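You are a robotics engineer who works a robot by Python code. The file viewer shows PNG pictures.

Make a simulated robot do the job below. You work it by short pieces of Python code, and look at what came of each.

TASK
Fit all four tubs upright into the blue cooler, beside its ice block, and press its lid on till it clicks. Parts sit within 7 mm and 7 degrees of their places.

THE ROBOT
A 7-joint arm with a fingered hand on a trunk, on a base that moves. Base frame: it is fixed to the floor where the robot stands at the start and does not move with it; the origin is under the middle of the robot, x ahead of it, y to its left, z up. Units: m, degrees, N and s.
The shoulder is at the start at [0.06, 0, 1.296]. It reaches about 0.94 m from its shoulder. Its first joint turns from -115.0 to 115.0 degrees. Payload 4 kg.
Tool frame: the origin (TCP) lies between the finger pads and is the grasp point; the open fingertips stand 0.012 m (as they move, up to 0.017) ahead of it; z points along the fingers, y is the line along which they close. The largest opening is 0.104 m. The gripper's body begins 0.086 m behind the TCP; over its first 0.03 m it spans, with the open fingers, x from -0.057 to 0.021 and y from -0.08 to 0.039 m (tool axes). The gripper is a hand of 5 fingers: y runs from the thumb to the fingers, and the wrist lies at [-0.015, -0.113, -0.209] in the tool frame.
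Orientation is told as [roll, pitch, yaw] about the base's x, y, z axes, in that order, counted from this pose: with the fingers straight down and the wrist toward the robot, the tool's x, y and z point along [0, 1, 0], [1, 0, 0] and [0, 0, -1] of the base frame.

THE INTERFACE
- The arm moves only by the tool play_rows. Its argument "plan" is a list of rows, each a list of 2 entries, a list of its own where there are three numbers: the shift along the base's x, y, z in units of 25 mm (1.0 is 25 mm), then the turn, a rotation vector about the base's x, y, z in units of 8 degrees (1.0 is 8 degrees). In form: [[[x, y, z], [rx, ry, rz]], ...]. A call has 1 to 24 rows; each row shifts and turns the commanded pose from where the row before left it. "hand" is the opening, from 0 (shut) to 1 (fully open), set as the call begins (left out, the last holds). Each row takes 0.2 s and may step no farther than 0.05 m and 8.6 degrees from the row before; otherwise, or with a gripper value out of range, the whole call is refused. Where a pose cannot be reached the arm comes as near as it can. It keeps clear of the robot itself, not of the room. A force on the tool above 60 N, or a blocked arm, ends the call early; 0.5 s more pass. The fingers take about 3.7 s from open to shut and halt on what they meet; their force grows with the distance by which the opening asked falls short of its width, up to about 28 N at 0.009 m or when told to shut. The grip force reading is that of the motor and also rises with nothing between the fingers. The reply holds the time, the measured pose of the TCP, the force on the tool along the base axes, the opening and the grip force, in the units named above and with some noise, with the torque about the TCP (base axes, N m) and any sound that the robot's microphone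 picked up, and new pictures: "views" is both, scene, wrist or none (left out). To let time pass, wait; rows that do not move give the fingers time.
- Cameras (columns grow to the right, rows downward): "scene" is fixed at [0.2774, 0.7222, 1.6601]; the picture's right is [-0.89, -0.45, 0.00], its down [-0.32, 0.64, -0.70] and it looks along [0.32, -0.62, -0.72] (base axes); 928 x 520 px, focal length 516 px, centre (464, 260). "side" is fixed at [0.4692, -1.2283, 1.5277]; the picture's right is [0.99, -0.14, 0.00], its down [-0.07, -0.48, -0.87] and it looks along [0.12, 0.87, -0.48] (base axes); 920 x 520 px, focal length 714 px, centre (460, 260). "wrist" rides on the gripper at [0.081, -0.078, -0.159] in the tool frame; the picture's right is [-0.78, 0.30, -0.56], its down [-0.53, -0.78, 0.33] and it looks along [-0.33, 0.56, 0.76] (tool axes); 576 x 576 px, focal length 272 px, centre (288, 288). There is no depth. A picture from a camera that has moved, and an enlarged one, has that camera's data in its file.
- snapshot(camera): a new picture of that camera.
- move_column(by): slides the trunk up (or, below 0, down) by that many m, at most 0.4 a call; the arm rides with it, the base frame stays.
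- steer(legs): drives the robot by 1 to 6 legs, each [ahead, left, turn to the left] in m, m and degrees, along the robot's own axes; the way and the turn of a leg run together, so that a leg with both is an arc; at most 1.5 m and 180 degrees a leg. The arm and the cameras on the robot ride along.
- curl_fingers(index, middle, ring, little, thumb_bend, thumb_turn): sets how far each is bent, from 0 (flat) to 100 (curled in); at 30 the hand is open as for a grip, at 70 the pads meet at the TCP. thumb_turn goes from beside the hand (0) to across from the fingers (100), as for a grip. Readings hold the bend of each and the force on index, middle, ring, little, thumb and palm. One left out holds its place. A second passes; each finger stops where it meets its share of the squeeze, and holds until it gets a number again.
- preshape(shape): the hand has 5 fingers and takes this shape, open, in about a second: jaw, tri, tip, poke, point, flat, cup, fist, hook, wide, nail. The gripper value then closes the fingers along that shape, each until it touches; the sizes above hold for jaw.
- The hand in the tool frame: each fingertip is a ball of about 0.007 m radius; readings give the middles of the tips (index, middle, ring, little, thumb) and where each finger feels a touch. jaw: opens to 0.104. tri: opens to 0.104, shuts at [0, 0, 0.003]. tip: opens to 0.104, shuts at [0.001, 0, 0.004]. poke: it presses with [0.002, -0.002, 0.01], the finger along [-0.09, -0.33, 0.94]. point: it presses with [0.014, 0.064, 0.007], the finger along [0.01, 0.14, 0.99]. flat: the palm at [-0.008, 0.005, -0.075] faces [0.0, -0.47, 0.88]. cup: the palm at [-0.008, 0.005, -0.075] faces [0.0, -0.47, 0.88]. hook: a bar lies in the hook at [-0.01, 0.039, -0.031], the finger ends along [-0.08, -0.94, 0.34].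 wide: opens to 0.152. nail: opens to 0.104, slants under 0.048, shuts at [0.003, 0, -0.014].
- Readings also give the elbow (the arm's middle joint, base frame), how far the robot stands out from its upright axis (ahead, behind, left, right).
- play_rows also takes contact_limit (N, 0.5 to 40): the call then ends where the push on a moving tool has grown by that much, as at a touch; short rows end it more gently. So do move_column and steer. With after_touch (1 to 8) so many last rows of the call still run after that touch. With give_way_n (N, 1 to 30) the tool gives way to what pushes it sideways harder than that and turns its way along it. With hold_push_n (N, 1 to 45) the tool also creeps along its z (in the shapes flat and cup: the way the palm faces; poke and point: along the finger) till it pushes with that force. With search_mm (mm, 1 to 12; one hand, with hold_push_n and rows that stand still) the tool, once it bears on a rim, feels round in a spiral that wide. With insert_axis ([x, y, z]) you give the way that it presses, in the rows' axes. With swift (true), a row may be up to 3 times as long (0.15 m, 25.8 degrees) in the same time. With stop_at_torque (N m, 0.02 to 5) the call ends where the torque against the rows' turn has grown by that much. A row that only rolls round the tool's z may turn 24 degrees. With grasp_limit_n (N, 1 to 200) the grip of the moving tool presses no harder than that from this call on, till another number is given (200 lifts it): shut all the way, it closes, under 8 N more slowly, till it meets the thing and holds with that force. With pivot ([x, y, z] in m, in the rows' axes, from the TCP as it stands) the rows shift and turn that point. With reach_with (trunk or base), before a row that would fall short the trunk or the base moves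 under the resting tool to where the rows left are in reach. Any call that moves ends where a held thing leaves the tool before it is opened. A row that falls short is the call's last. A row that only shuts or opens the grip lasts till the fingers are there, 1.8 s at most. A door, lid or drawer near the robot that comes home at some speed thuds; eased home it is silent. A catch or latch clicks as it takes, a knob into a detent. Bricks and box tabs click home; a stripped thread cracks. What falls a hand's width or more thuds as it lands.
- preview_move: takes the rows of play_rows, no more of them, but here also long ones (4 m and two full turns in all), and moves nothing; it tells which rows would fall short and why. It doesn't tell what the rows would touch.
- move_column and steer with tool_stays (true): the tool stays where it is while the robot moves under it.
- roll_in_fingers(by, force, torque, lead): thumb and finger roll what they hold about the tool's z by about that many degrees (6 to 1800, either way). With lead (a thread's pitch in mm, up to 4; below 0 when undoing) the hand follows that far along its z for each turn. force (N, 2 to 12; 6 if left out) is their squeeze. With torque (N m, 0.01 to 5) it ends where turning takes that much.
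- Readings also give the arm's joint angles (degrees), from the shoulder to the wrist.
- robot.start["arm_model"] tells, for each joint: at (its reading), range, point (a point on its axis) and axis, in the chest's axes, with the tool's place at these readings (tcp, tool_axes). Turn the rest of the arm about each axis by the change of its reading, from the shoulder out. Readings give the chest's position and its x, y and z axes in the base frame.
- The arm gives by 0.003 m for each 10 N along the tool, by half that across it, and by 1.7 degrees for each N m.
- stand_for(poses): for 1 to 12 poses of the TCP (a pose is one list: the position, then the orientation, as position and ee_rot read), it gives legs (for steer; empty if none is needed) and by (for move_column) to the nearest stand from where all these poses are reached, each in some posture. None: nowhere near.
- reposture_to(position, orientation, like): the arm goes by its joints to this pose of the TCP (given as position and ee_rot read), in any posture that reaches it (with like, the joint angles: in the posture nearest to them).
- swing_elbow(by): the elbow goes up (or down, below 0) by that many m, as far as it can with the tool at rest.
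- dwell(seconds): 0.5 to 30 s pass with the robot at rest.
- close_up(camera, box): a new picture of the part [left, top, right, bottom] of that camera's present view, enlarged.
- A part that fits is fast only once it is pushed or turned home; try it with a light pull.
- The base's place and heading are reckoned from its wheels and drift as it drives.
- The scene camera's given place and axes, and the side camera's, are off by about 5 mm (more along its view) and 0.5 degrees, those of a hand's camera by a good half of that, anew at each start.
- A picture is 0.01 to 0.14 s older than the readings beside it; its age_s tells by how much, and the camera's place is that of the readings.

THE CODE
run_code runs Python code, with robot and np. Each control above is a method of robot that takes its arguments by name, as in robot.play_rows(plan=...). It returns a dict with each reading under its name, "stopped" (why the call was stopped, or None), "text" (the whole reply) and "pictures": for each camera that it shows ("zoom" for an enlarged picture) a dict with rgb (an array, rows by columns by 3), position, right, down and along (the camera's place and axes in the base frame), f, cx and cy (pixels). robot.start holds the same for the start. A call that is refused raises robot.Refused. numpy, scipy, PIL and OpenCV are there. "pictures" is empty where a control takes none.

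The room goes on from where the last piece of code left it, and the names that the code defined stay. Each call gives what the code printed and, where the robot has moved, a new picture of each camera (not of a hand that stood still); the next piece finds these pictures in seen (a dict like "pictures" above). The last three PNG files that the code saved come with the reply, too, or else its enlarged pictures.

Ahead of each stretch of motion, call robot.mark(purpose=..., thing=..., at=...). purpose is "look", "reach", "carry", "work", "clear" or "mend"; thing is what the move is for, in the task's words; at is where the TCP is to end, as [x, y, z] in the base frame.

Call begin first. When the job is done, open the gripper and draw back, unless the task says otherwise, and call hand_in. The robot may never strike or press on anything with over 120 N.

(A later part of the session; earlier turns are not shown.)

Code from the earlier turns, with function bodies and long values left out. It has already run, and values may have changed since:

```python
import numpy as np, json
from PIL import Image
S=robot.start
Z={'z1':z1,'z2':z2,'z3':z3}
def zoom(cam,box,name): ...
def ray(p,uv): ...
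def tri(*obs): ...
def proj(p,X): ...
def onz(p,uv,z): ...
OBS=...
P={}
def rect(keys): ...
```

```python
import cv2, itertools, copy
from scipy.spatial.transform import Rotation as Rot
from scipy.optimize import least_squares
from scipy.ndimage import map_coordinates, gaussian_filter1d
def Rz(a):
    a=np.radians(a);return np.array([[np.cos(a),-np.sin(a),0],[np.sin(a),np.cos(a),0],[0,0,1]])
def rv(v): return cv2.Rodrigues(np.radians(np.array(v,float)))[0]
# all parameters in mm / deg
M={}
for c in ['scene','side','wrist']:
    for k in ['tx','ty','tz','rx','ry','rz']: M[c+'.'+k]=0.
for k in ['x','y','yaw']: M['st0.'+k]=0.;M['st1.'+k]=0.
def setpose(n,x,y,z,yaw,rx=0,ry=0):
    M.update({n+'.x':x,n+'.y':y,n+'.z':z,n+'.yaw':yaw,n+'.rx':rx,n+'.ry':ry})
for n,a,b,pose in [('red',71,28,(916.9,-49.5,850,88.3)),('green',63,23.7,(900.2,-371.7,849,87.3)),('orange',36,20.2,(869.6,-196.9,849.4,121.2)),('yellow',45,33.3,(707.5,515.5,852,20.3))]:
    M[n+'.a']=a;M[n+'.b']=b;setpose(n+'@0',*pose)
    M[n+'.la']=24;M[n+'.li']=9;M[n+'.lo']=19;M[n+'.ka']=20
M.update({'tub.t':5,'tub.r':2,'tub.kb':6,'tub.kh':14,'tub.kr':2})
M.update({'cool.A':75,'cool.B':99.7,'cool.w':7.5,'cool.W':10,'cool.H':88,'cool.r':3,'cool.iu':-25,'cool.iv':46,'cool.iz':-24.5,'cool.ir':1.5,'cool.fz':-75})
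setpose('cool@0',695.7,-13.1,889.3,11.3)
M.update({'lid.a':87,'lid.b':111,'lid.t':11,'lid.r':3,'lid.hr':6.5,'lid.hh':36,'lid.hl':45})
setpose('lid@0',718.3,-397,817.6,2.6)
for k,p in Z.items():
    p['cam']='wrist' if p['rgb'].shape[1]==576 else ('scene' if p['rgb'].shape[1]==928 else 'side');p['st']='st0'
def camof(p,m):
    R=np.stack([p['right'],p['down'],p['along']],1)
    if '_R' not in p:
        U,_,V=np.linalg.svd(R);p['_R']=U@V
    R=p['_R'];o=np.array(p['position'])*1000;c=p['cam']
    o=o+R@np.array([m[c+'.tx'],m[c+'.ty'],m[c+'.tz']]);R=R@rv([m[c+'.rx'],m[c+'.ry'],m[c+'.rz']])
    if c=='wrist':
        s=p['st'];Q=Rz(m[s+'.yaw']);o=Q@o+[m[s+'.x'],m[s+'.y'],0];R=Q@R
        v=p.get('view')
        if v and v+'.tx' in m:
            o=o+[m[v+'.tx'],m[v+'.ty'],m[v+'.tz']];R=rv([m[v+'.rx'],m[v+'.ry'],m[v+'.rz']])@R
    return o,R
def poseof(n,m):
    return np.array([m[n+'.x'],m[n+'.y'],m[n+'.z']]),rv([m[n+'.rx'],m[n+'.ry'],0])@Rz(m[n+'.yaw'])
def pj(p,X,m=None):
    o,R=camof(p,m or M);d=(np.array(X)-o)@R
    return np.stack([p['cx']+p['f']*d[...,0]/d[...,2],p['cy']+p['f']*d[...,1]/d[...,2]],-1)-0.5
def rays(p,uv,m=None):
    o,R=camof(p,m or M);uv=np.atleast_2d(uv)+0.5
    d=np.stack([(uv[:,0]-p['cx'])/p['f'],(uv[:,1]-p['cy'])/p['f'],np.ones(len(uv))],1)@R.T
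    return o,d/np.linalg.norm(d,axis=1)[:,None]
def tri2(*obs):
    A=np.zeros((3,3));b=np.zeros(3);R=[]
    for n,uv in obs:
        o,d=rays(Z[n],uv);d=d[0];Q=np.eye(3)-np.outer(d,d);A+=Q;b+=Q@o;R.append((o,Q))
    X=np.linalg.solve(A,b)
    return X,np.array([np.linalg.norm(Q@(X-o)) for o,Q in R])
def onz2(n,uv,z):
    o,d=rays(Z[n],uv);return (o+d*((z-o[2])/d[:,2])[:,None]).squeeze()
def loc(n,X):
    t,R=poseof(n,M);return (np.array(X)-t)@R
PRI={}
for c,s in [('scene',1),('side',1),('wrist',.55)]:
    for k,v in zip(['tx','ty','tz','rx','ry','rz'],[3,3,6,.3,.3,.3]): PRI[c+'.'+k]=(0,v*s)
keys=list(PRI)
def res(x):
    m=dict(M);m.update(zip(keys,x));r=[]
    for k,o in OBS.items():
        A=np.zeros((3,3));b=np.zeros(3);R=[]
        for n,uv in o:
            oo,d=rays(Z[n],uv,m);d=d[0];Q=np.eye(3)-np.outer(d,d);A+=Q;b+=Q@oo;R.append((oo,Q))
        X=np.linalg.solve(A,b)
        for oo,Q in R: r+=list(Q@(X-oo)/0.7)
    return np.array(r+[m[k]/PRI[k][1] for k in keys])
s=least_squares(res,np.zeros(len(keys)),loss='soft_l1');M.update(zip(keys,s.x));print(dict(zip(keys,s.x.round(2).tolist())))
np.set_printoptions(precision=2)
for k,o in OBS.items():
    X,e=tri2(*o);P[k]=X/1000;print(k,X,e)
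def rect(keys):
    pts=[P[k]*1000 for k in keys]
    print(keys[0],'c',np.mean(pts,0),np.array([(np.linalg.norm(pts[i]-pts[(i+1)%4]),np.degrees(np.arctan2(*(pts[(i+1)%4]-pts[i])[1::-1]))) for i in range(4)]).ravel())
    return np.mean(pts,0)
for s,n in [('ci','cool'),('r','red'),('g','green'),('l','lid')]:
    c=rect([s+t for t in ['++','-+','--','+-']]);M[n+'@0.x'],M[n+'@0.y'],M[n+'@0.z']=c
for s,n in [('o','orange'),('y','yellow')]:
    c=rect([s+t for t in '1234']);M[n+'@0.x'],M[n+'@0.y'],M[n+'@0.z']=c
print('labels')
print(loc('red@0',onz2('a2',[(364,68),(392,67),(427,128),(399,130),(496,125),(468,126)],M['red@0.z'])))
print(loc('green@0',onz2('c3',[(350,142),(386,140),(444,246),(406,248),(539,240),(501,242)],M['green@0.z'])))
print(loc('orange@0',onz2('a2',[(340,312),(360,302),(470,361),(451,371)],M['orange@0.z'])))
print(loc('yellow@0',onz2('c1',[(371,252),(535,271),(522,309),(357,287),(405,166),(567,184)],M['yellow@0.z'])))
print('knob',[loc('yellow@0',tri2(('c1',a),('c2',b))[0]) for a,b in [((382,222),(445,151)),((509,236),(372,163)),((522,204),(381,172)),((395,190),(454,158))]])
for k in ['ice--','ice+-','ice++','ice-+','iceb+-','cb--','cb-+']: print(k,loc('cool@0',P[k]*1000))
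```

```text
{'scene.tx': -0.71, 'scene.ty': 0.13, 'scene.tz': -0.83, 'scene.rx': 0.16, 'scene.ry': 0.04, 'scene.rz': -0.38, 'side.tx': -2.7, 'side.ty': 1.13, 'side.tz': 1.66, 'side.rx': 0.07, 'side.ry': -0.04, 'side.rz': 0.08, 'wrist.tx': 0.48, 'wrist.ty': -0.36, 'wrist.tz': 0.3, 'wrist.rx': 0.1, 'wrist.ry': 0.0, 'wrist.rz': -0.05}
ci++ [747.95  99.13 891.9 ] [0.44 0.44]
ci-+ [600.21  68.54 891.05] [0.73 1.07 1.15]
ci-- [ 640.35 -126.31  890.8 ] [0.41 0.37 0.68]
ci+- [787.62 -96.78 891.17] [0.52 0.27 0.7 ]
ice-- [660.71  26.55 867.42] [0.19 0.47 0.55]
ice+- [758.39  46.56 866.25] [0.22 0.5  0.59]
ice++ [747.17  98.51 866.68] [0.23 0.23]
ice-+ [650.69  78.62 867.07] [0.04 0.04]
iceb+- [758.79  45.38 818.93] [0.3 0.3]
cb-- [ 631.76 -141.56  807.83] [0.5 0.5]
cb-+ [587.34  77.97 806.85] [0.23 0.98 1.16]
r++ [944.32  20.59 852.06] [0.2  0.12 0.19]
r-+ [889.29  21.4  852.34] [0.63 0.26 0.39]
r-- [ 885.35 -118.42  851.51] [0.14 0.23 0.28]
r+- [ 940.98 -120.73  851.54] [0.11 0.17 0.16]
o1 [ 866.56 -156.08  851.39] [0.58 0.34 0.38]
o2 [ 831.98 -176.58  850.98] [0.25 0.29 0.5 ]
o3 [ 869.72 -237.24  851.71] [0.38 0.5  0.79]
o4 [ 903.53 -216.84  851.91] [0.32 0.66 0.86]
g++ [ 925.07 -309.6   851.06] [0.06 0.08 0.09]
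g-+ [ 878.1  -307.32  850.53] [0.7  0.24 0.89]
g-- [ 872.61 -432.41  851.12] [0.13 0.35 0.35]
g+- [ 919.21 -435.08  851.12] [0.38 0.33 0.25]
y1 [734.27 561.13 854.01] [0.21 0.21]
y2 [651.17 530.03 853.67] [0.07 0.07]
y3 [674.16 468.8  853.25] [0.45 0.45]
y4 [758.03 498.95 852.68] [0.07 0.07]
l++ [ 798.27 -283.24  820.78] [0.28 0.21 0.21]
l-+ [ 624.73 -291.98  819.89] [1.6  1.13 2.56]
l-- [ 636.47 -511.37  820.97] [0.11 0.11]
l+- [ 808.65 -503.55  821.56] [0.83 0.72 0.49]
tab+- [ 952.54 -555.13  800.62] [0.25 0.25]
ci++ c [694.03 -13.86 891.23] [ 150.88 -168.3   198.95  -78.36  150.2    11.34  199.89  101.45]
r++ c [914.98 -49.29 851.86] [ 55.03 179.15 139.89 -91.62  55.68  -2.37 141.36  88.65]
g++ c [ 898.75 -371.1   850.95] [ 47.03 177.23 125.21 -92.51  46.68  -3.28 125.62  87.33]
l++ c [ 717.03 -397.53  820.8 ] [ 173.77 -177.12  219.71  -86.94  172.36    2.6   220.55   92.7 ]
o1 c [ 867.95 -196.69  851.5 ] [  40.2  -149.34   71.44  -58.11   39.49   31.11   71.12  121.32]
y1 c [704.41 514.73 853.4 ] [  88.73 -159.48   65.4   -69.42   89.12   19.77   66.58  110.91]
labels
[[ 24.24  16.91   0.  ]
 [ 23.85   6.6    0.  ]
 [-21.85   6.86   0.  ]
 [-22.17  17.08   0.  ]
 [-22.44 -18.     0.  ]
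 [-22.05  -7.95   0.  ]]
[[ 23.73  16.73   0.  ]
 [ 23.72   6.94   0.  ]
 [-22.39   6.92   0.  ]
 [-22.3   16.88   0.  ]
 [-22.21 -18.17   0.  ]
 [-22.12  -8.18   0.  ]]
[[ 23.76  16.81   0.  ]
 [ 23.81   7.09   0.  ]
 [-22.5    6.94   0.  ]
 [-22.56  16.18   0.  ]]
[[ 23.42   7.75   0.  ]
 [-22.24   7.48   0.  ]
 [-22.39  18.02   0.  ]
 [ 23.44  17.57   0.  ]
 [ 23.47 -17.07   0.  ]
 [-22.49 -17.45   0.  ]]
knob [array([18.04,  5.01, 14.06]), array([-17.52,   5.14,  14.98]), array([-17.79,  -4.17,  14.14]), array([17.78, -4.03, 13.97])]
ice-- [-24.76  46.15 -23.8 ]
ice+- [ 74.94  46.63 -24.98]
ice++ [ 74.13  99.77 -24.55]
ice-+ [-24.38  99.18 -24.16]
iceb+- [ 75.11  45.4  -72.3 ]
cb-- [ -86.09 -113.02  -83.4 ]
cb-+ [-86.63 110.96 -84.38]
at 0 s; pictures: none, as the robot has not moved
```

```python
TUBS=['red','green','orange','yellow']
M.update({'tub.la':23,'tub.li':7.5,'tub.lo':17.5,'tub.ka':18,'tub.kb':5,'tub.kh':14,'tub.kr':1.8,'tub.r':1.8,'tub.t':4.5,'cool.H':86,'cool.fz':-73})
def parts(n,m):
    # (name, lo, hi, r, mode)
    k=n.split('@')[0]
    if k in TUBS:
        a,b=m[k+'.a'],m[k+'.b'];g=lambda s:m['tub.'+s]
        return [('lid',[-a,-b,-g('t')],[a,b,0],g('r'),'sil'),
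                ('knob',[-g('ka'),-g('kb'),-3],[g('ka'),g('kb'),g('kh')],g('kr'),'siltop'),
                ('lab1',[-g('la'),g('li'),0.2],[g('la'),g('lo'),0.2],0,'top'),
                ('lab2',[-g('la'),-g('lo'),0.2],[g('la'),-g('li'),0.2],0,'top'),
                ('body',[-a+1.5,-b+1.5,-49],[a-1.5,b-1.5,-4],2,'none')]
    if k=='cool':
        g=lambda s:m['cool.'+s];A,B,w,W=g('A'),g('B'),g('w'),g('W')
        return [('in',[-A,-B,0],[A,B,0],0,'hole'),
                ('wh',[-A-w,-B-w,0],[A+w,B+w,0],0,'hole'),
                ('out',[-A-W,-B-W,-g('H')+10],[A+W,B+W,-m['cool.dz']],g('r'),'silnb'),
                ('ice',[g('iu'),g('iv'),g('fz')],[A-m['cool.ig'],B-m['cool.ig'],g('iz')],g('ir'),'siltop'),
                ('w1',[-A-W,-B-W,-g('H')],[-A,B+W,-.5],0,'none'),('w2',[A,-B-W,-g('H')],[A+W,B+W,-.5],0,'none'),
                ('w3',[-A-W,-B-W,-g('H')],[A+W,-B,-.5],0,'none'),('w4',[-A-W,B,-g('H')],[A+W,B+W,-.5],0,'none')]
    if k=='lid':
        g=lambda s:m['lid.'+s];r=g('hr')
        return [('plate',[-g('a'),-g('b'),-g('t')],[g('a'),g('b'),0],g('r'),'sil'),
                ('bar',[-r,-28-r,g('hh')-r],[r,28+r,g('hh')+r],r,'bar'),
                ('p1',[-r,g('hl')-r,3-r],[r,g('hl')+r,g('hh')-14+r],r,'bar'),
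                ('p2',[-r,-g('hl')-r,3-r],[r,-g('hl')+r,g('hh')-14+r],r,'bar')]
M['cool.dz']=1;M['cool.ig']=0
def edge_pts(part,ax,s1,s2):
    _,lo,hi,r,_=part;lo=np.array(lo,float)+r;hi=np.array(hi,float)-r
    o=[i for i in range(3) if i!=ax];A=lo.copy();A[o[0]]=hi[o[0]] if s1>0 else lo[o[0]];A[o[1]]=hi[o[1]] if s2>0 else lo[o[1]]
    B=A.copy();B[ax]=hi[ax];n1=np.zeros(3);n1[o[0]]=s1;n2=np.zeros(3);n2[o[1]]=s2
    return A,B,n1,n2
def occluded(o,X,objs,skip,marg=0.8):
    for n in objs:
        t,R=poseof(n,M);oo=(o-t)@R;d=(X-o)@R;L=np.linalg.norm(d)
        for pt in parts(n,M):
            if (n,pt[0]) in skip or pt[4] in('top','hole','silnb'):continue
            lo=np.array(pt[1])-marg;hi=np.array(pt[2])+marg
            if n==skip[0][0] and pt[0] in('lid','plate','body'):continue
            if n==skip[0][0] and skip[0][1] in('in','wh','out'):continue
            t1=(lo-oo)/d;t2=(hi-oo)/d;a=np.minimum(t1,t2).max();b=np.maximum(t1,t2).min()
            if a<b and b>0 and a<1-5/L:return True
    return False
MEAS={}
def measure(name,objs,wmm=2.0,thr=4,step=12,occ=None,mask=None,only=None):
    p=Z[name];o,Rc=camof(p,M);H,W=p['rgb'].shape[:2]
    if '_f' not in p: p['_f']=cv2.GaussianBlur(p['rgb'].astype(np.float32),(0,0),0.7)
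    img=p['_f'];out=[];mask=mask if mask is not None else p.get('mask')
    for n in objs:
        t,R=poseof(n,M)
        for ip,pt in enumerate(parts(n,M)):
            mode=pt[4];r=pt[3]
            if mode=='none' or (only and pt[0] not in only):continue
            for ax in range(3):
              for s1 in(-1,1):
                for s2 in(-1,1):
                    A,B,n1,n2=edge_pts(pt,ax,s1,s2)
                    if np.linalg.norm(B-A)<4:continue
                    if mode in('top','hole','siltop','silnb') and ax!=2 and s2<0:continue
                    A=R@A+t;B=R@B+t;n1=R@n1;n2=R@n2
                    N=np.cross(A-o,B-A);N/=np.linalg.norm(N)
                    if mode=='bar':
                        if s2<0:continue
                        sg=s1
                    elif mode in('top','hole'): sg=np.sign(N@n1)
                    else:
                        if (N@n1)*(N@n2)<0:continue
                        sg=np.sign(N@(n1+n2))
                    A2=A+sg*r*N;B2=B+sg*r*N
                    if min((A2-o)@Rc[:,2],(B2-o)@Rc[:,2])<20:continue
                    a,b=pj(p,A2),pj(p,B2);L=np.linalg.norm(b-a)
                    if L<10:continue
                    e=(b-a)/L;nn=np.array([-e[1],e[0]]);pts=[]
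                    K=int(min(60,max(2,L/step)))
                    for f in np.linspace(0,1,K+2)[1:-1]:
                        X=A2+(B2-A2)*f;c=pj(p,X);sc=p['f']/((X-o)@Rc[:,2]);w=max(2.5,wmm*sc)
                        if not(w+4<c[0]<W-w-4 and w+4<c[1]<H-w-4):continue
                        if mask is not None and mask[int(c[1]),int(c[0])]:continue
                        if pt[0]=='knob' and ((X-t)@R)[2]<2.5:continue
                        if occluded(o,X,occ or objs,[(n,pt[0])]):continue
                        ss=np.arange(-w-1,w+1.01,0.25);tt=np.arange(-3,4)
                        G=(c+ss[:,None,None]*nn+tt[None,:,None]*e).astype(np.float32)
                        v=np.stack([map_coordinates(img[...,k],[G[...,1],G[...,0]],order=1) for k in range(3)],-1).mean(1)
                        g=np.linalg.norm(gaussian_filter1d(v,2.5,axis=0,order=1,mode='nearest'),axis=1)*4
                        i=np.argmax(g[4:-4])+4
                        if g[i]<thr or i<=4 or i>=len(g)-5:continue
                        d=0.5*(g[i-1]-g[i+1])/(g[i-1]-2*g[i]+g[i+1])
                        pts.append(c+nn*(ss[i]+0.25*d))
                    if len(pts)>=2: out.append((n,ip,ax,s1,s2,sg,np.array(pts),pt[0]))
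    MEAS[name]=out;p['objs']=objs;p['occ']=occ;p['only']=only
    return out
WT={'in':.6,'wh':.5,'out':.6,'knob':.6}
def resid(names,m,detail=False):
    r=[];cache={}
    for name in names:
        p=Z[name];o,Rc=camof(p,m)
        for n,ip,ax,s1,s2,sg,pts,pn in MEAS[name]:
            if n not in cache: cache[n]=(poseof(n,m),parts(n,m))
            key=(n,ip,ax,s1,s2)
            if key not in cache:
                (t,R),ps=cache[n];A,B,_,_=edge_pts(ps[ip],ax,s1,s2);cache[key]=(R@A+t,R@B+t,ps[ip][3])
            A,B,rr=cache[key];A=(A-o)@Rc;e=(B-o)@Rc-A
            x=(pts[:,0]+.5-p['cx'])/p['f'];y=(pts[:,1]+.5-p['cy'])/p['f']
            N0=y*e[2]-e[1];N1=e[0]-x*e[2];N2=x*e[1]-y*e[0]
            d=-sg*(N0*A[0]+N1*A[1]+N2*A[2])/np.sqrt(N0*N0+N1*N1+N2*N2)-rr
            r.append((name,n,pn,ax,s1,s2,d) if detail else d*WT.get(pn,1)*min(1,(5/len(d))**.5))
    return r if detail else np.concatenate(r)
def fit(names,keys,sig=0.3,show=True,pri=None):
    pri={**PRI,**(pri or {})};pk=[k for k in keys if k in pri]
    def f(x):
        m=dict(M);m.update(zip(keys,x));r=resid(names,m)/sig
        r=np.sign(r)*np.sqrt(np.log1p((r/.6)**2))*.6
        return np.concatenate([r,[(m[k]-pri[k][0])/pri[k][1] for k in pk]])
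    s=least_squares(f,np.array([M[k] for k in keys],float),max_nfev=14,ftol=1e-4)
    M.update(zip(keys,s.x.tolist()))
    sd=np.sqrt(np.diag(np.linalg.pinv(s.jac.T@s.jac)))
    if show: print('med',np.median(abs(resid(names,M))).round(3),' '.join(f'{k}={M[k]:.2f}({e:.2f})' for k,e in zip(keys,sd)))
def overlay(name,fn,objs=None):
    p=Z[name];im=p['rgb'].copy()
    for (_,_,_,_,_,_,d),me in zip(resid([name],M,True),MEAS[name]):
        for q,e in zip(me[6],d): cv2.circle(im,(int(round(q[0]*8)),int(round(q[1]*8))),12,(0,255,0) if abs(e)<.25 else((0,0,0) if abs(e)<.6 else(255,0,255)),-1,cv2.LINE_AA,3)
    if fn: Image.fromarray(im).save(fn)
    return im
def K(n,s): return [n+'.'+k for k in s.split()]
ALL0=[t+'@0' for t in TUBS]+['cool@0','lid@0']
M['lid.hh']=32;M['lid.hl']=44
print(loc('lid@0',onz2('b2',[(322,326),(258,186)],M['lid@0.z'])),loc('lid@0',onz2('b1',[(541,328),(610,228)],M['lid@0.z'])),loc('lid@0',tri2(('b2',(294,194)),('b3',(312,327)))[0]))
names0=['a1','a2','a3','b1','b2','b3','c1','c2','c3','d1','d2','d5','d6']
import time;t0=time.time()
for n in names0: measure(n,ALL0,1.8)
print(time.time()-t0)
camk=[k for k in PRI]
posek=sum([K(n,'x y z yaw') for n in ALL0],[])
dimk=sum([K(n,'a b') for n in TUBS],[])+K('tub','t la li lo ka kb kh')+K('cool','A B w W dz iu iv iz')+K('lid','a b t hr hh hl')
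fit(names0,camk+posek+dimk)
print(time.time()-t0)
overlay('a1','o1.png');overlay('d1','o2.png');overlay('b2','o3.png');
```

```text
[[  0.23 -46.18   0.  ]
 [  0.11  45.     0.  ]] [[  0.72  43.06   0.  ]
 [  0.65 -44.44   0.  ]] [ 1.93  1.06 31.11]
1.811704158782959
med 0.037 scene.tx=-1.01(2.33) scene.ty=1.49(1.95) scene.tz=2.33(4.01) scene.rx=0.25(0.05) scene.ry=0.15(0.08) scene.rz=-0.51(0.07) side.tx=-3.53(2.29) side.ty=0.66(2.00) side.tz=3.69(3.80) side.rx=0.01(0.04) side.ry=-0.04(0.09) side.rz=-0.08(0.06) wrist.tx=1.15(1.42) wrist.ty=-0.60(1.38) wrist.tz=0.43(2.22) wrist.rx=-0.01(0.07) wrist.ry=-0.01(0.06) wrist.rz=-0.12(0.08) red@0.x=913.65(2.50) red@0.y=-50.23(2.10) red@0.z=852.57(2.13) red@0.yaw=88.43(0.13) green@0.x=897.85(2.44) green@0.y=-371.73(2.02) green@0.z=852.31(2.13) green@0.yaw=87.42(0.14) orange@0.x=866.65(2.35) orange@0.y=-197.31(1.95) orange@0.z=852.45(2.12) orange@0.yaw=121.66(0.20) yellow@0.x=702.65(2.38) yellow@0.y=513.00(3.11) yellow@0.z=852.92(2.19) yellow@0.yaw=20.02(0.19) cool@0.x=692.74(2.00) cool@0.y=-15.12(1.95) cool@0.z=891.17(2.05) cool@0.yaw=11.51(0.10) lid@0.x=716.78(2.02) lid@0.y=-398.47(1.89) lid@0.z=821.86(2.17) lid@0.yaw=2.90(0.10) red.a=70.67(0.24) red.b=27.42(0.12) green.a=63.27(0.23) green.b=23.64(0.11) orange.a=35.90(0.15) orange.b=19.72(0.12) yellow.a=44.50(0.19) yellow.b=33.59(0.16) tub.t=5.77(0.08) tub.la=22.97(0.09) tub.li=7.33(0.06) tub.lo=17.48(0.08) tub.ka=17.81(0.14) tub.kb=5.93(0.11) tub.kh=13.76(0.13) cool.A=75.16(0.27) cool.B=100.13(0.34) cool.w=8.58(0.11) cool.W=10.56(0.12) cool.dz=0.47(0.17) cool.iu=-24.41(0.16) cool.iv=45.25(0.21) cool.iz=-23.89(0.16) lid.a=86.85(0.31) lid.b=111.93(0.40) lid.t=12.79(0.27) lid.hr=6.71(0.06) lid.hh=31.43(0.22) lid.hl=43.36(0.23)
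7.057036638259888
at 0 s; pictures: o1.png, o2.png, o3.png
```

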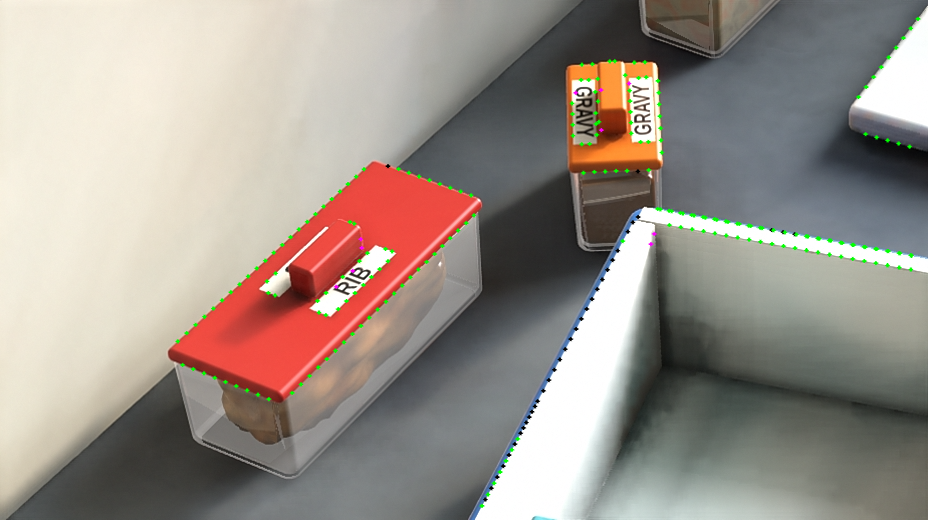

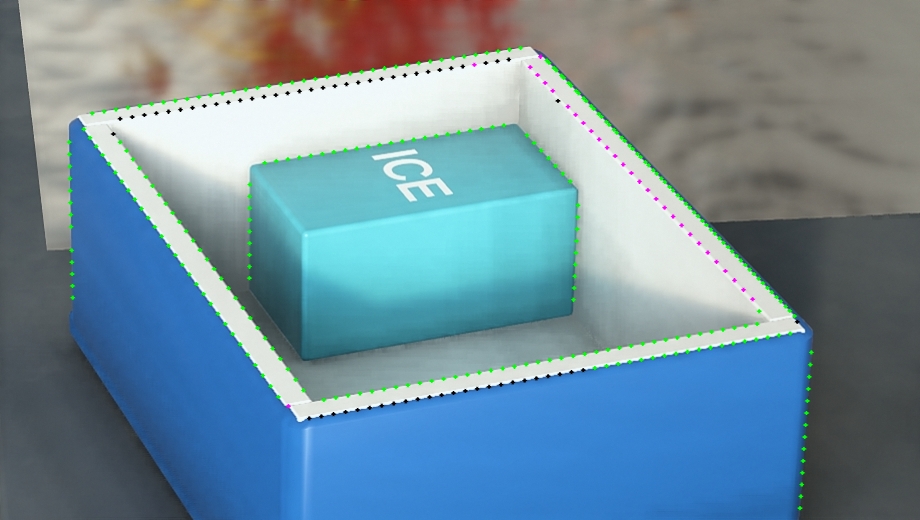

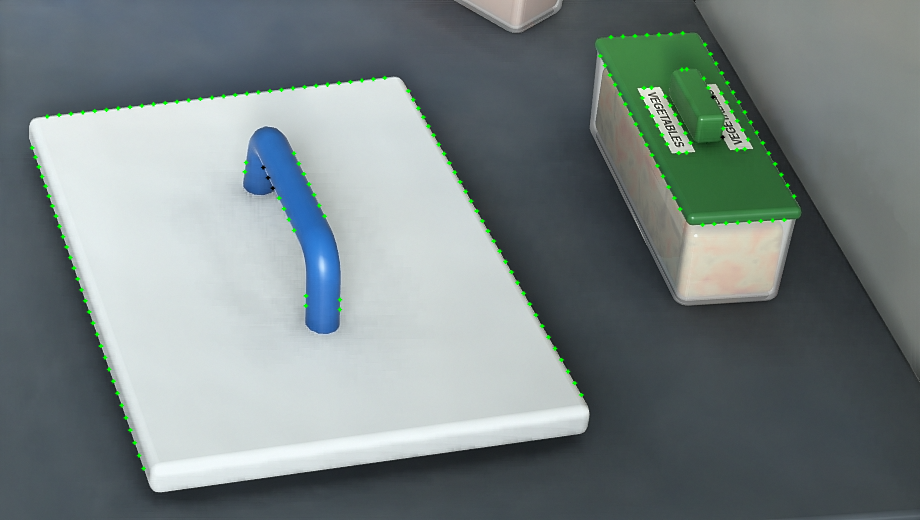

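```python
zoom('side',[600,90,753,176],'e1');
zoom('scene',[290,40,444,126],'e2');
zoom('side',[100,100,380,258],'e3');
```

```text
e1 4295.4 -841.8 1023.7 (520, 920, 3)
e2 3106.9 1048.5 1326.6 (520, 928, 3)
e3 2347.1 1182.9 526.1 (520, 920, 3)
at 0 s; pictures: e1.png, e2.png, e3.png
```

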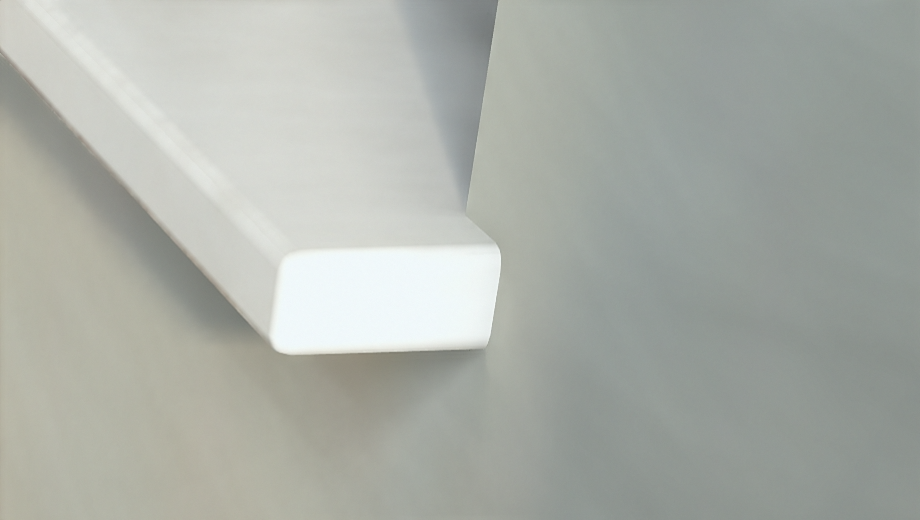

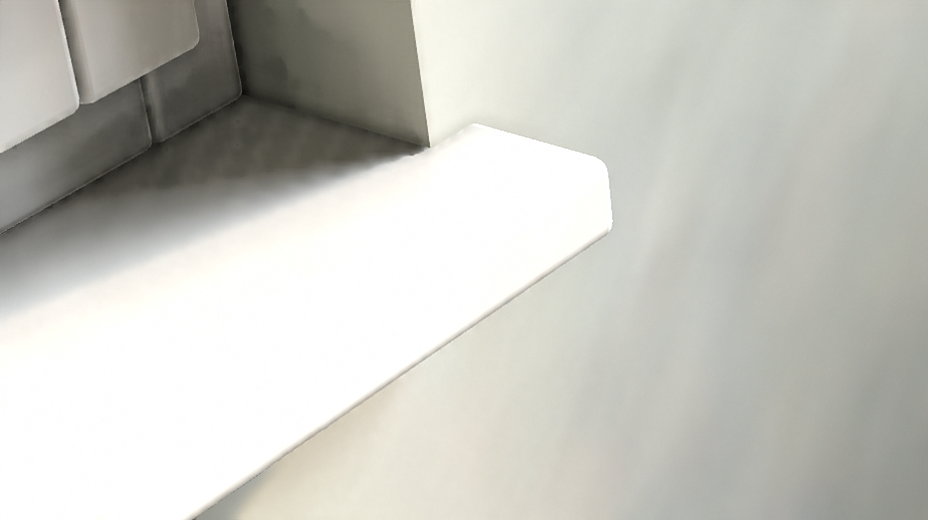

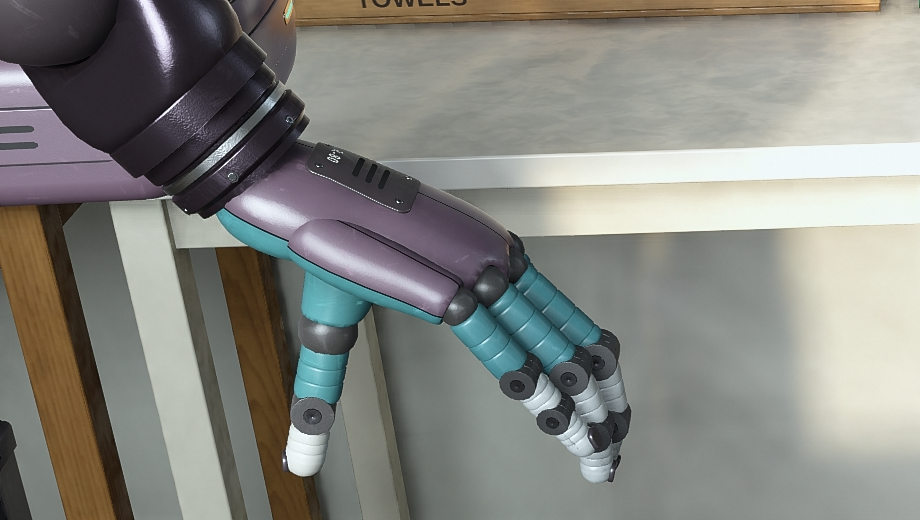

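```python
for k in ['scene','side','wrist']:
    Z[k+'0']=dict(S['pictures'][k],cam=k,st='st0')
print('sill top front',tri2(('e1',(284,251)),('e2',(604,159))))
print('sill bottom front',tri2(('e1',(272,350)),('e2',(611,230))))
print('sill wall',tri2(('e1',(500,246)),('e2',(474,123))))
print('reveal',tri2(('e1',(466,215)),('e2',(428,147))))
print('table edge',onz2('side0',[(437,484),(410,157),(740,463),(556,152)],801),onz2('scene0',[(584,162),(345,500),(97,448)],801))
print('legs',onz2('side0',[(413,372)],0),onz2('scene0',[(533,336)],0))
print('base front',onz2('scene0',[(660,404),(600,421),(568,500)],200),tri2(('scene0',(568,500)),('side0',(297,465))))
print('chest',tri2(('scene0',(748,255)),('side0',(188,103))))
print('counter',tri2(('scene0',(625,122)),('side0',(379,475))))
AM=S['arm_model'];q0=np.array(AM['at']);AX=np.array(AM['axis']);AX/=np.linalg.norm(AX,axis=1)[:,None];PT=np.array(AM['point']);RG=np.array(AM['range'])
R0=np.array([[0,1,0],[1,0,0],[0,0,-1.]]).T
def toolR(e): return Rot.from_euler('xyz',e,degrees=True).as_matrix()@R0
def fk(q):
    R=np.eye(3);t=np.zeros(3);pts=[]
    for i in range(7):
        pts.append(R@PT[i]+t)
        Ri=rv(AX[i]*(q[i]-q0[i]));ti=PT[i]-Ri@PT[i];t=R@ti+t;R=R@Ri
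    return R@np.array(AM['tcp'])+t,R@np.array(AM['tool_axes']).T,np.array(pts)
def ik(pos,e,chest,qs=None):
    qs=q0 if qs is None else qs;Rt=toolR(e)
    def f(q):
        p,R,_=fk(q);return np.r_[(p+chest-pos)*1000,Rot.from_matrix(R@Rt.T).as_rotvec()*200,(q-qs)*0.003]
    s=least_squares(f,np.clip(qs,RG[:,0]+.1,RG[:,1]-.1),bounds=(RG[:,0],RG[:,1]))
    return s.x,np.linalg.norm(s.fun[:6]),fk(s.x)[2][3]+chest
poses={'green':([.898,-.372,.865],[0,0,-2.6]),'red':([.914,-.05,.865],[0,0,-1.6]),'orange':([.867,-.197,.865],[0,0,31.7]),'yel110':([.703,.513,.865],[0,0,110]),'yel-70':([.703,.513,.865],[0,0,-70]),'yel20':([.703,.513,.865],[0,0,20]),
'gplace':([.637,.009,.88],[0,0,11.5]),'yplace101':([.678,-.084,.88],[0,0,101.5]),'yplace-78':([.678,-.084,.88],[0,0,-78.5]),'lid':([.717,-.398,.855],[0,0,3]),'lidon':([.693,-.015,.935],[0,0,11.5])}
for chest in [(.21,0,1.296),(.21,0,1.2),(.21,0.06,1.2)]:
    print(chest)
    for k,(p,e) in poses.items():
        q,err,el=ik(np.array(p),e,np.array(chest));print('  ',k,q.round(0),round(err,1),el)
print(robot.stand_for(poses=[poses[k][0]+poses[k][1] for k in ['green','red','orange','yel110','gplace','yplace101','lid','lidon']])['text'])
print(robot.stand_for(poses=[poses[k][0]+poses[k][1] for k in ['green','red','orange','yel-70','gplace','yplace-78','lid','lidon']])['text'])
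```

```text
Traceback (most recent call last):
  File "code11", line 4, in <module>
    print('sill top front',tri2(('e1',(284,251)),('e2',(604,159))))
                           ~~~~^^^^^^^^^^^^^^^^^^^^^^^^^^^^^^^^^^^
  File "code8", line 50, in tri2
    o,d=rays(Z[n],uv);d=d[0];Q=np.eye(3)-np.outer(d,d);A+=Q;b+=Q@o;R.append((o,Q))
        ~~~~^^^^^^^^^
  File "code8", line 44, in rays
    o,R=camof(p,m or M);uv=np.atleast_2d(uv)+0.5
        ~~~~~^^^^^^^^^^
  File "code8", line 30, in camof
    R=p['_R'];o=np.array(p['position'])*1000;c=p['cam']
                                               ~^^^^^^^
KeyError: 'cam'
at 0 s; pictures: none, as the robot has not moved
```

```python
ST='st0';VIEW=None
def zoom(cam,box,name,save=True):
    r=robot.close_up(camera=cam,box=[int(round(b)) for b in box])
    p=dict(r['pictures']['zoom'],cam=cam,st=ST,view=VIEW)
    if save: Image.fromarray(p['rgb']).save(name+'.png')
    Z[name]=p
    return p
for k,c in [('e1','side'),('e2','scene'),('e3','side')]: Z[k].update(cam=c,st='st0')
for k in ['scene','side','wrist']:
    Z[k+'0']=dict(S['pictures'][k],cam=k,st='st0')
print('sill top front',tri2(('e1',(284,251)),('e2',(604,159))))
print('sill bottom front',tri2(('e1',(272,350)),('e2',(611,230))))
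print('sill wall',tri2(('e1',(500,246)),('e2',(474,123))))
print('reveal',tri2(('e1',(466,215)),('e2',(428,147))))
print('table edge',onz2('side0',[(437,484),(410,157),(740,463),(556,152)],801),onz2('scene0',[(584,162),(345,500),(97,448)],801))
print('legs',onz2('side0',[(413,372)],0),onz2('scene0',[(533,336)],0))
print('base front',onz2('scene0',[(660,404),(600,421),(568,500)],200),tri2(('scene0',(568,500)),('side0',(297,465))))
print('chest',tri2(('scene0',(748,255)),('side0',(188,103))))
print('counter',tri2(('scene0',(625,122)),('side0',(379,475))))
AM=S['arm_model'];q0=np.array(AM['at']);AX=np.array(AM['axis']);AX/=np.linalg.norm(AX,axis=1)[:,None];PT=np.array(AM['point']);RG=np.array(AM['range'])
R0=np.array([[0,1,0],[1,0,0],[0,0,-1.]]).T
def toolR(e): return Rot.from_euler('xyz',e,degrees=True).as_matrix()@R0
def fk(q):
    R=np.eye(3);t=np.zeros(3);pts=[]
    for i in range(7):
        pts.append(R@PT[i]+t)
        Ri=rv(AX[i]*(q[i]-q0[i]));ti=PT[i]-Ri@PT[i];t=R@ti+t;R=R@Ri
    return R@np.array(AM['tcp'])+t,R@np.array(AM['tool_axes']).T,np.array(pts)
def ik(pos,e,chest,qs=None):
    qs=q0 if qs is None else qs;Rt=toolR(e)
    def f(q):
        p,R,_=fk(q);return np.r_[(p+chest-pos)*1000,Rot.from_matrix(R@Rt.T).as_rotvec()*200,(q-qs)*0.003]
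    s=least_squares(f,np.clip(qs,RG[:,0]+.1,RG[:,1]-.1),bounds=(RG[:,0],RG[:,1]),max_nfev=80)
    return s.x,np.linalg.norm(s.fun[:6]),fk(s.x)[2][3]+chest
poses={'green':([.898,-.372,.865],[0,0,-2.6]),'red':([.914,-.05,.865],[0,0,-1.6]),'orange':([.867,-.197,.865],[0,0,31.7]),'yel110':([.703,.513,.865],[0,0,110]),'yel-70':([.703,.513,.865],[0,0,-70]),'yel20':([.703,.513,.865],[0,0,20]),
'gplace':([.637,.009,.88],[0,0,11.5]),'yplace101':([.678,-.084,.88],[0,0,101.5]),'yplace-78':([.678,-.084,.88],[0,0,-78.5]),'lid':([.717,-.398,.855],[0,0,3]),'lidon':([.693,-.015,.935],[0,0,11.5])}
for chest in [(.21,0,1.296),(.21,0,1.2),(.21,0.06,1.2)]:
    print(chest)
    for k,(p,e) in poses.items():
        q,err,el=ik(np.array(p),e,np.array(chest));print('  ',k,q.round(0),round(err,1),el)
print(robot.stand_for(poses=[poses[k][0]+poses[k][1] for k in ['green','red','orange','yel110','gplace','yplace101','lid','lidon']])['text'])
print(robot.stand_for(poses=[poses[k][0]+poses[k][1] for k in ['green','red','orange','yel-70','gplace','yplace-78','lid','lidon']])['text'])
```

```text
sill top front (array([ 914.63, -173.67, 1150.69]), array([0.12, 0.12]))
sill bottom front (array([ 914.85, -174.25, 1123.26]), array([0.33, 0.33]))
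sill wall (array([ 973.61, -176.91, 1150.3 ]), array([0.11, 0.11]))
reveal (array([ 975.3 , -150.95, 1150.81]), array([0.49, 0.49]))
table edge [[ 530.99 -538.18  801.  ]
 [ 588.09  681.74  801.  ]
 [ 950.28 -556.92  801.  ]
 [1007.11  665.54  801.  ]] [[ 529.93 -538.49  801.  ]
 [ 578.62  536.32  801.  ]
 [1004.12  660.69  801.  ]]
legs [576.35 735.69   0.  ] [ 575.35 -483.54    0.  ]
base front [[  91.17 -279.32  200.  ]
 [ 240.98 -137.53  200.  ]
 [ 251.14  127.43  200.  ]] (array([247.69, 131.3 , 210.63]), array([3.68, 3.68]))
chest (array([ 154.88,   85.23, 1150.44]), array([0.88, 0.88]))
counter (array([ 456.79, -617.61,  908.71]), array([0.24, 0.24]))
(0.21, 0, 1.296)
   green [ 38.  95.   6.  28.  32.  30. -62.] 0.0 [ 0.54 -0.22  1.27]
   red [  28.   85.   36.   69.   65.  -18. -103.] 0.0 [ 0.58 -0.16  1.33]
   orange [ 38.  85.  19.  56.  32.  30. -97.] 0.0 [ 0.55 -0.21  1.33]
   yel110 [-34.  95.  22.  31.  19.  48. -92.] 0.0 [0.56 0.2  1.27]
   yel-70 [-57. 107.  56.   2.  95. -89. -48.] 35.7 [0.45 0.28 1.2 ]
   yel20 [-34.  89.  41.  59.  70. -43. -82.] 0.0 [0.56 0.2  1.3 ]
   gplace [ 60.  91.  46. 123.  14. -46. -87.] 0.0 [ 0.44 -0.3   1.29]
   yplace101 [  41.   76.   24.   82.    5.   49. -134.] 0.0 [ 0.53 -0.22  1.38]
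   yplace-78 [ 24.  74.  31. 105.  74. -64. -18.] 0.0 [ 0.58 -0.14  1.39]
   lid [  64.   82.   21.   67.   41.   20. -104.] 0.0 [ 0.42 -0.31  1.34]
   lidon [ 55.  76.  49. 119.  27. -34. -87.] 0.0 [ 0.46 -0.28  1.38]
(0.21, 0, 1.2)
   green [ 38.  80.   5.  42.  33.  31. -60.] 0.0 [ 0.54 -0.21  1.26]
   red [  30.   73.   38.   77.   82.  -20. -115.] 0.0 [ 0.56 -0.17  1.31]
   orange [ 38.  71.  19.  65.  31.  32. -91.] 0.0 [ 0.53 -0.2   1.31]
   yel110 [-31.  81.  24.  44.  17.  48. -87.] 0.0 [0.57 0.18 1.25]
   yel-70 [-57.  99.  62.   2.  89. -99. -51.] 21.2 [0.46 0.29 1.14]
   yel20 [-35.  74.  35.  68.  84. -41. -85.] 0.0 [0.54 0.19 1.3 ]
   gplace [ 58.  70.  52. 132.  27. -41. -81.] 0.0 [ 0.45 -0.28  1.32]
   yplace101 [  44.   63.   29.   89.    5.   55. -129.] 0.0 [ 0.49 -0.21  1.36]
   yplace-78 [ 24.  57.  32. 113.  87. -61. -25.] 0.0 [ 0.54 -0.12  1.39]
   lid [ 63.  68.  19.  75.  39.  24. -96.] 0.0 [ 0.42 -0.29  1.33]
   lidon [ 55.  54.  52. 125.  43. -24. -86.] 0.0 [ 0.43 -0.23  1.4 ]
(0.21, 0.06, 1.2)
   green [ 42.  91.   6.  19.  26.  44. -55.] 0.0 [ 0.53 -0.17  1.19]
   red [  38.   75.   43.   74.   88.  -20. -131.] 0.0 [ 0.54 -0.15  1.29]
   orange [ 41.  75.  18.  55.  28.  40. -90.] 0.0 [ 0.52 -0.16  1.29]
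   yel110 [-23.  76.  27.  58.  16.  43. -93.] 0.0 [0.58 0.19 1.29]
   yel-70 [ -45.   94.   57.   25.   94. -101.  -42.] 0.0 [0.52 0.31 1.18]
   yel20 [-24.  73.  41.  81.  72. -44. -79.] 0.0 [0.57 0.2  1.3 ]
   gplace [ 69.  69.  51. 130.  27. -31. -90.] 0.0 [ 0.39 -0.24  1.33]
   yplace101 [  47.   65.   27.   83.    3.   61. -133.] 0.0 [ 0.48 -0.17  1.35]
   yplace-78 [ 33.  57.  32. 112.  82. -58. -30.] 0.0 [ 0.52 -0.1   1.39]
   lid [ 63.  73.  15.  62.  35.  33. -91.] 0.0 [ 0.42 -0.24  1.3 ]
   lidon [ 62.  53.  50. 122.  44. -16. -94.] 0.0 [ 0.4  -0.19  1.41]
legs: [[0.3, 0.075, 0.0]]
by: -0.1
legs: [[0.3, 0.075, 0.0]]
by: -0.1
at 0 s; pictures: scene, wrist, side
```

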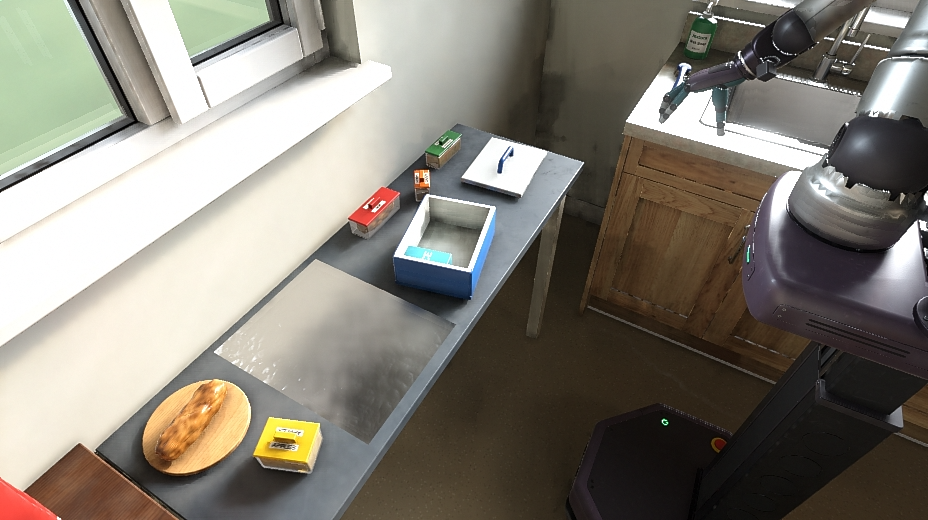

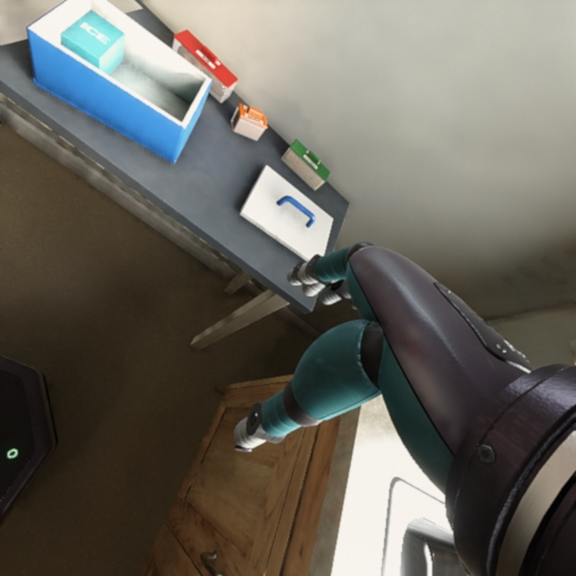

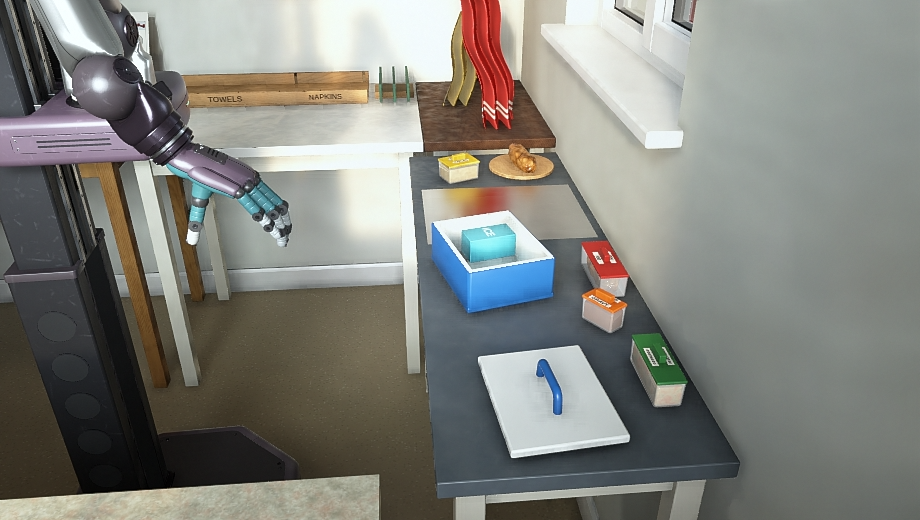

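```python
robot.mark(purpose='reach',thing='green vegetables tub',at=[0.898,-0.372,0.866])
r=robot.steer(legs=[[0.25,0,0]]);print(r['text'])
r=robot.preshape(shape='tri');print(r['text'])
LAST=r
def ony(n,uv,y):
    o,d=rays(Z[n],uv);return (o+d*((y-o[1])/d[:,1])[:,None]).squeeze()
print('thumb',ony('e3',[(305,461),(312,412),(328,333),(335,290)],-344)-[291.3,-344.3,1092.8])
```

```text
time_s: 2.2
position: [0.5362, -0.3456, 1.0932]
ee_rot: [0.1, 0.1, 0.1]
force: [0.4, 0.7, 0.8]
ft_torque: [0.02, 0.03, 0.01]
opening: 0.1037
grip_force: 0.0
shape: jaw
bend: [30.0, 30.0, 30.0, 30.0, 30.0, 97.0]
finger forces: [0.0, 0.0, 0.0, 0.0, 0.0, 0.1]
fingertips: [[0.0061, 0.0583, 0.003], [-0.0106, 0.059, 0.0045], [-0.0285, 0.0598, 0.0], [-0.0428, 0.057, -0.0186], [0.0, -0.0588, 0.001]]
joint angles: [95.6, 35.3, 28.8, 114.6, 42.7, 28.7, -110.1]
elbow: [0.2857, -0.2023, 1.5812]
trunk travel left (down, up): [-0.876, 0.114]
robot x, y, heading: [0.2452, -0.0001, 0.1]
stands out: [0.369, 0.276, 0.276, 0.416]
chest position: [0.2454, -0.0023, 1.2963]
chest axes: [[1.0, -0.0003, -0.0005], [0.0003, 1.0, 0.0008], [0.0005, -0.0008, 1.0]]
time_s: 3.1
position: [0.5359, -0.3456, 1.0934]
ee_rot: [0.1, 0.0, 0.1]
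force: [-0.3, -0.2, 0.7]
ft_torque: [-0.01, 0.01, -0.02]
opening: 0.1023
grip_force: 0.2
shape: tri
bend: [31.0, 30.0, 93.0, 93.0, 30.0, 97.0]
finger forces: [0.0, 0.0, 0.1, 0.1, 0.1, 0.0]
fingertips: [[0.0087, 0.0584, 0.0034], [-0.0095, 0.059, 0.0044], [-0.0248, -0.0075, -0.0523], [-0.0371, -0.0089, -0.0561], [0.0, -0.0588, 0.001]]
joint angles: [95.7, 35.3, 28.8, 114.6, 42.7, 28.7, -110.1]
elbow: [0.2857, -0.2023, 1.5812]
trunk travel left (down, up): [-0.876, 0.114]
robot x, y, heading: [0.2454, -0.0001, 0.1]
stands out: [0.368, 0.276, 0.276, 0.416]
chest position: [0.2453, -0.0023, 1.2963]
chest axes: [[1.0, -0.0004, -0.0003], [0.0004, 1.0, 0.0008], [0.0003, -0.0008, 1.0]]
thumb [[-60.66   0.3   -3.51]
 [-54.21   0.3   18.06]
 [-42.31   0.3   51.82]
 [-36.63   0.3   69.78]]
at 3 s; pictures: scene, wrist, side
```

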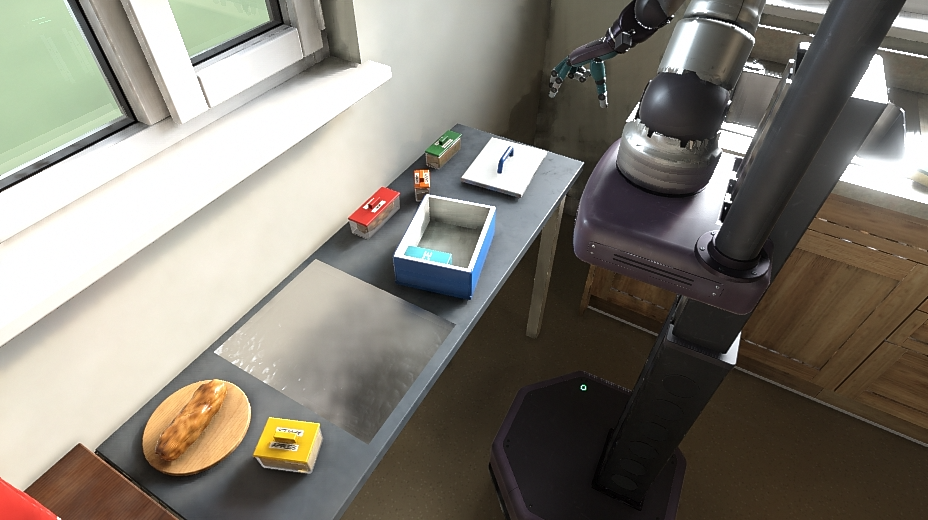

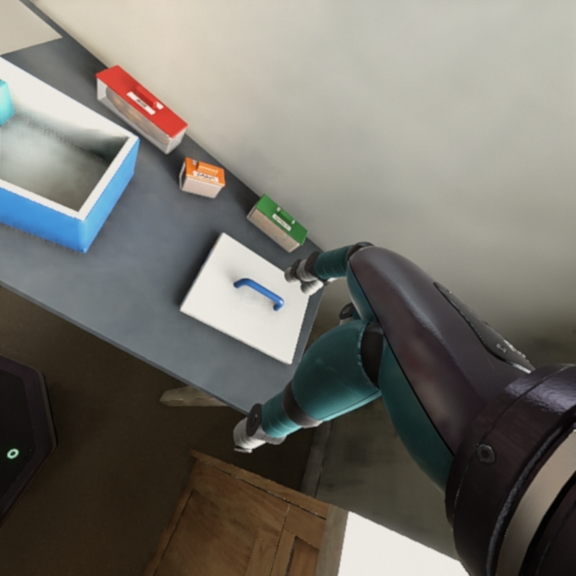

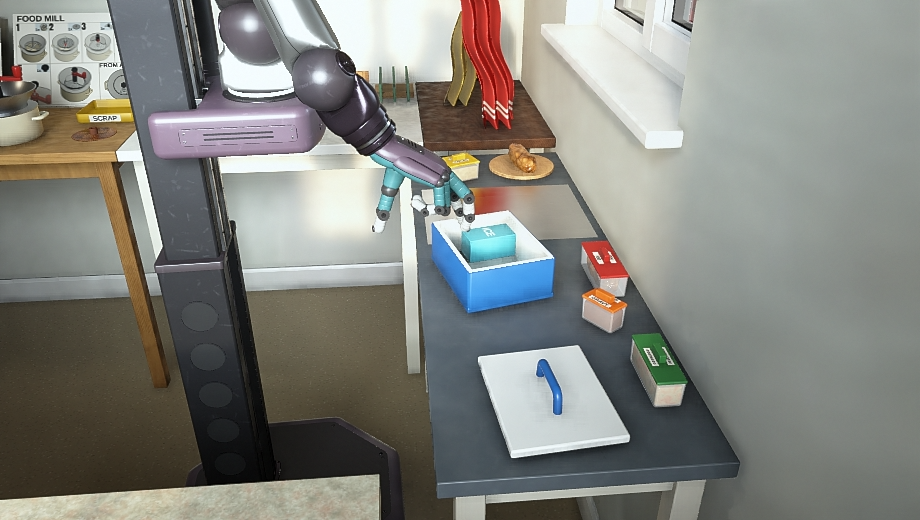

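```python
ST='st1'
def newview(v):
    global VIEW
    VIEW=v
    for k in 'tx ty tz'.split(): M[v+'.'+k]=0.;PRI[v+'.'+k]=(0,.35)
    for k in 'rx ry rz'.split(): M[v+'.'+k]=0.;PRI[v+'.'+k]=(0,.08)
    return K(v,'tx ty tz rx ry rz')
viewk=newview('v1')
zoom('wrist',[90,60,230,200],'f1',0);zoom('wrist',[0,110,150,260],'f2',0);zoom('wrist',[215,170,315,270],'f3',0);zoom('wrist',[170,222,320,372],'f4',0);zoom('wrist',[0,50,110,160],'f5',0)
PRI.update({'st0.x':(0,8),'st0.y':(0,8),'st0.yaw':(0,.8)})
names1=['f1','f2','f3','f4','f5']
for n in names1: measure(n,ALL0,6,thr=8,only=['lid','plate','out'])
fit(names1,K('st1','x y yaw'),sig=3)
for n in names1: measure(n,ALL0,1.5)
fit(names1,K('st1','x y yaw'))
Image.fromarray(np.hstack([overlay('f1',None),overlay('f2',None)])).save('o1.png')
Image.fromarray(np.hstack([overlay('f3',None),overlay('f4',None)])).save('o2.png')
```

```text
med 0.143 st1.x=3.05(0.89) st1.y=1.22(2.57) st1.yaw=0.07(0.17)
med 0.107 st1.x=2.78(0.08) st1.y=0.10(0.24) st1.yaw=0.16(0.02)
at 3 s; pictures: o1.png, o2.png
```

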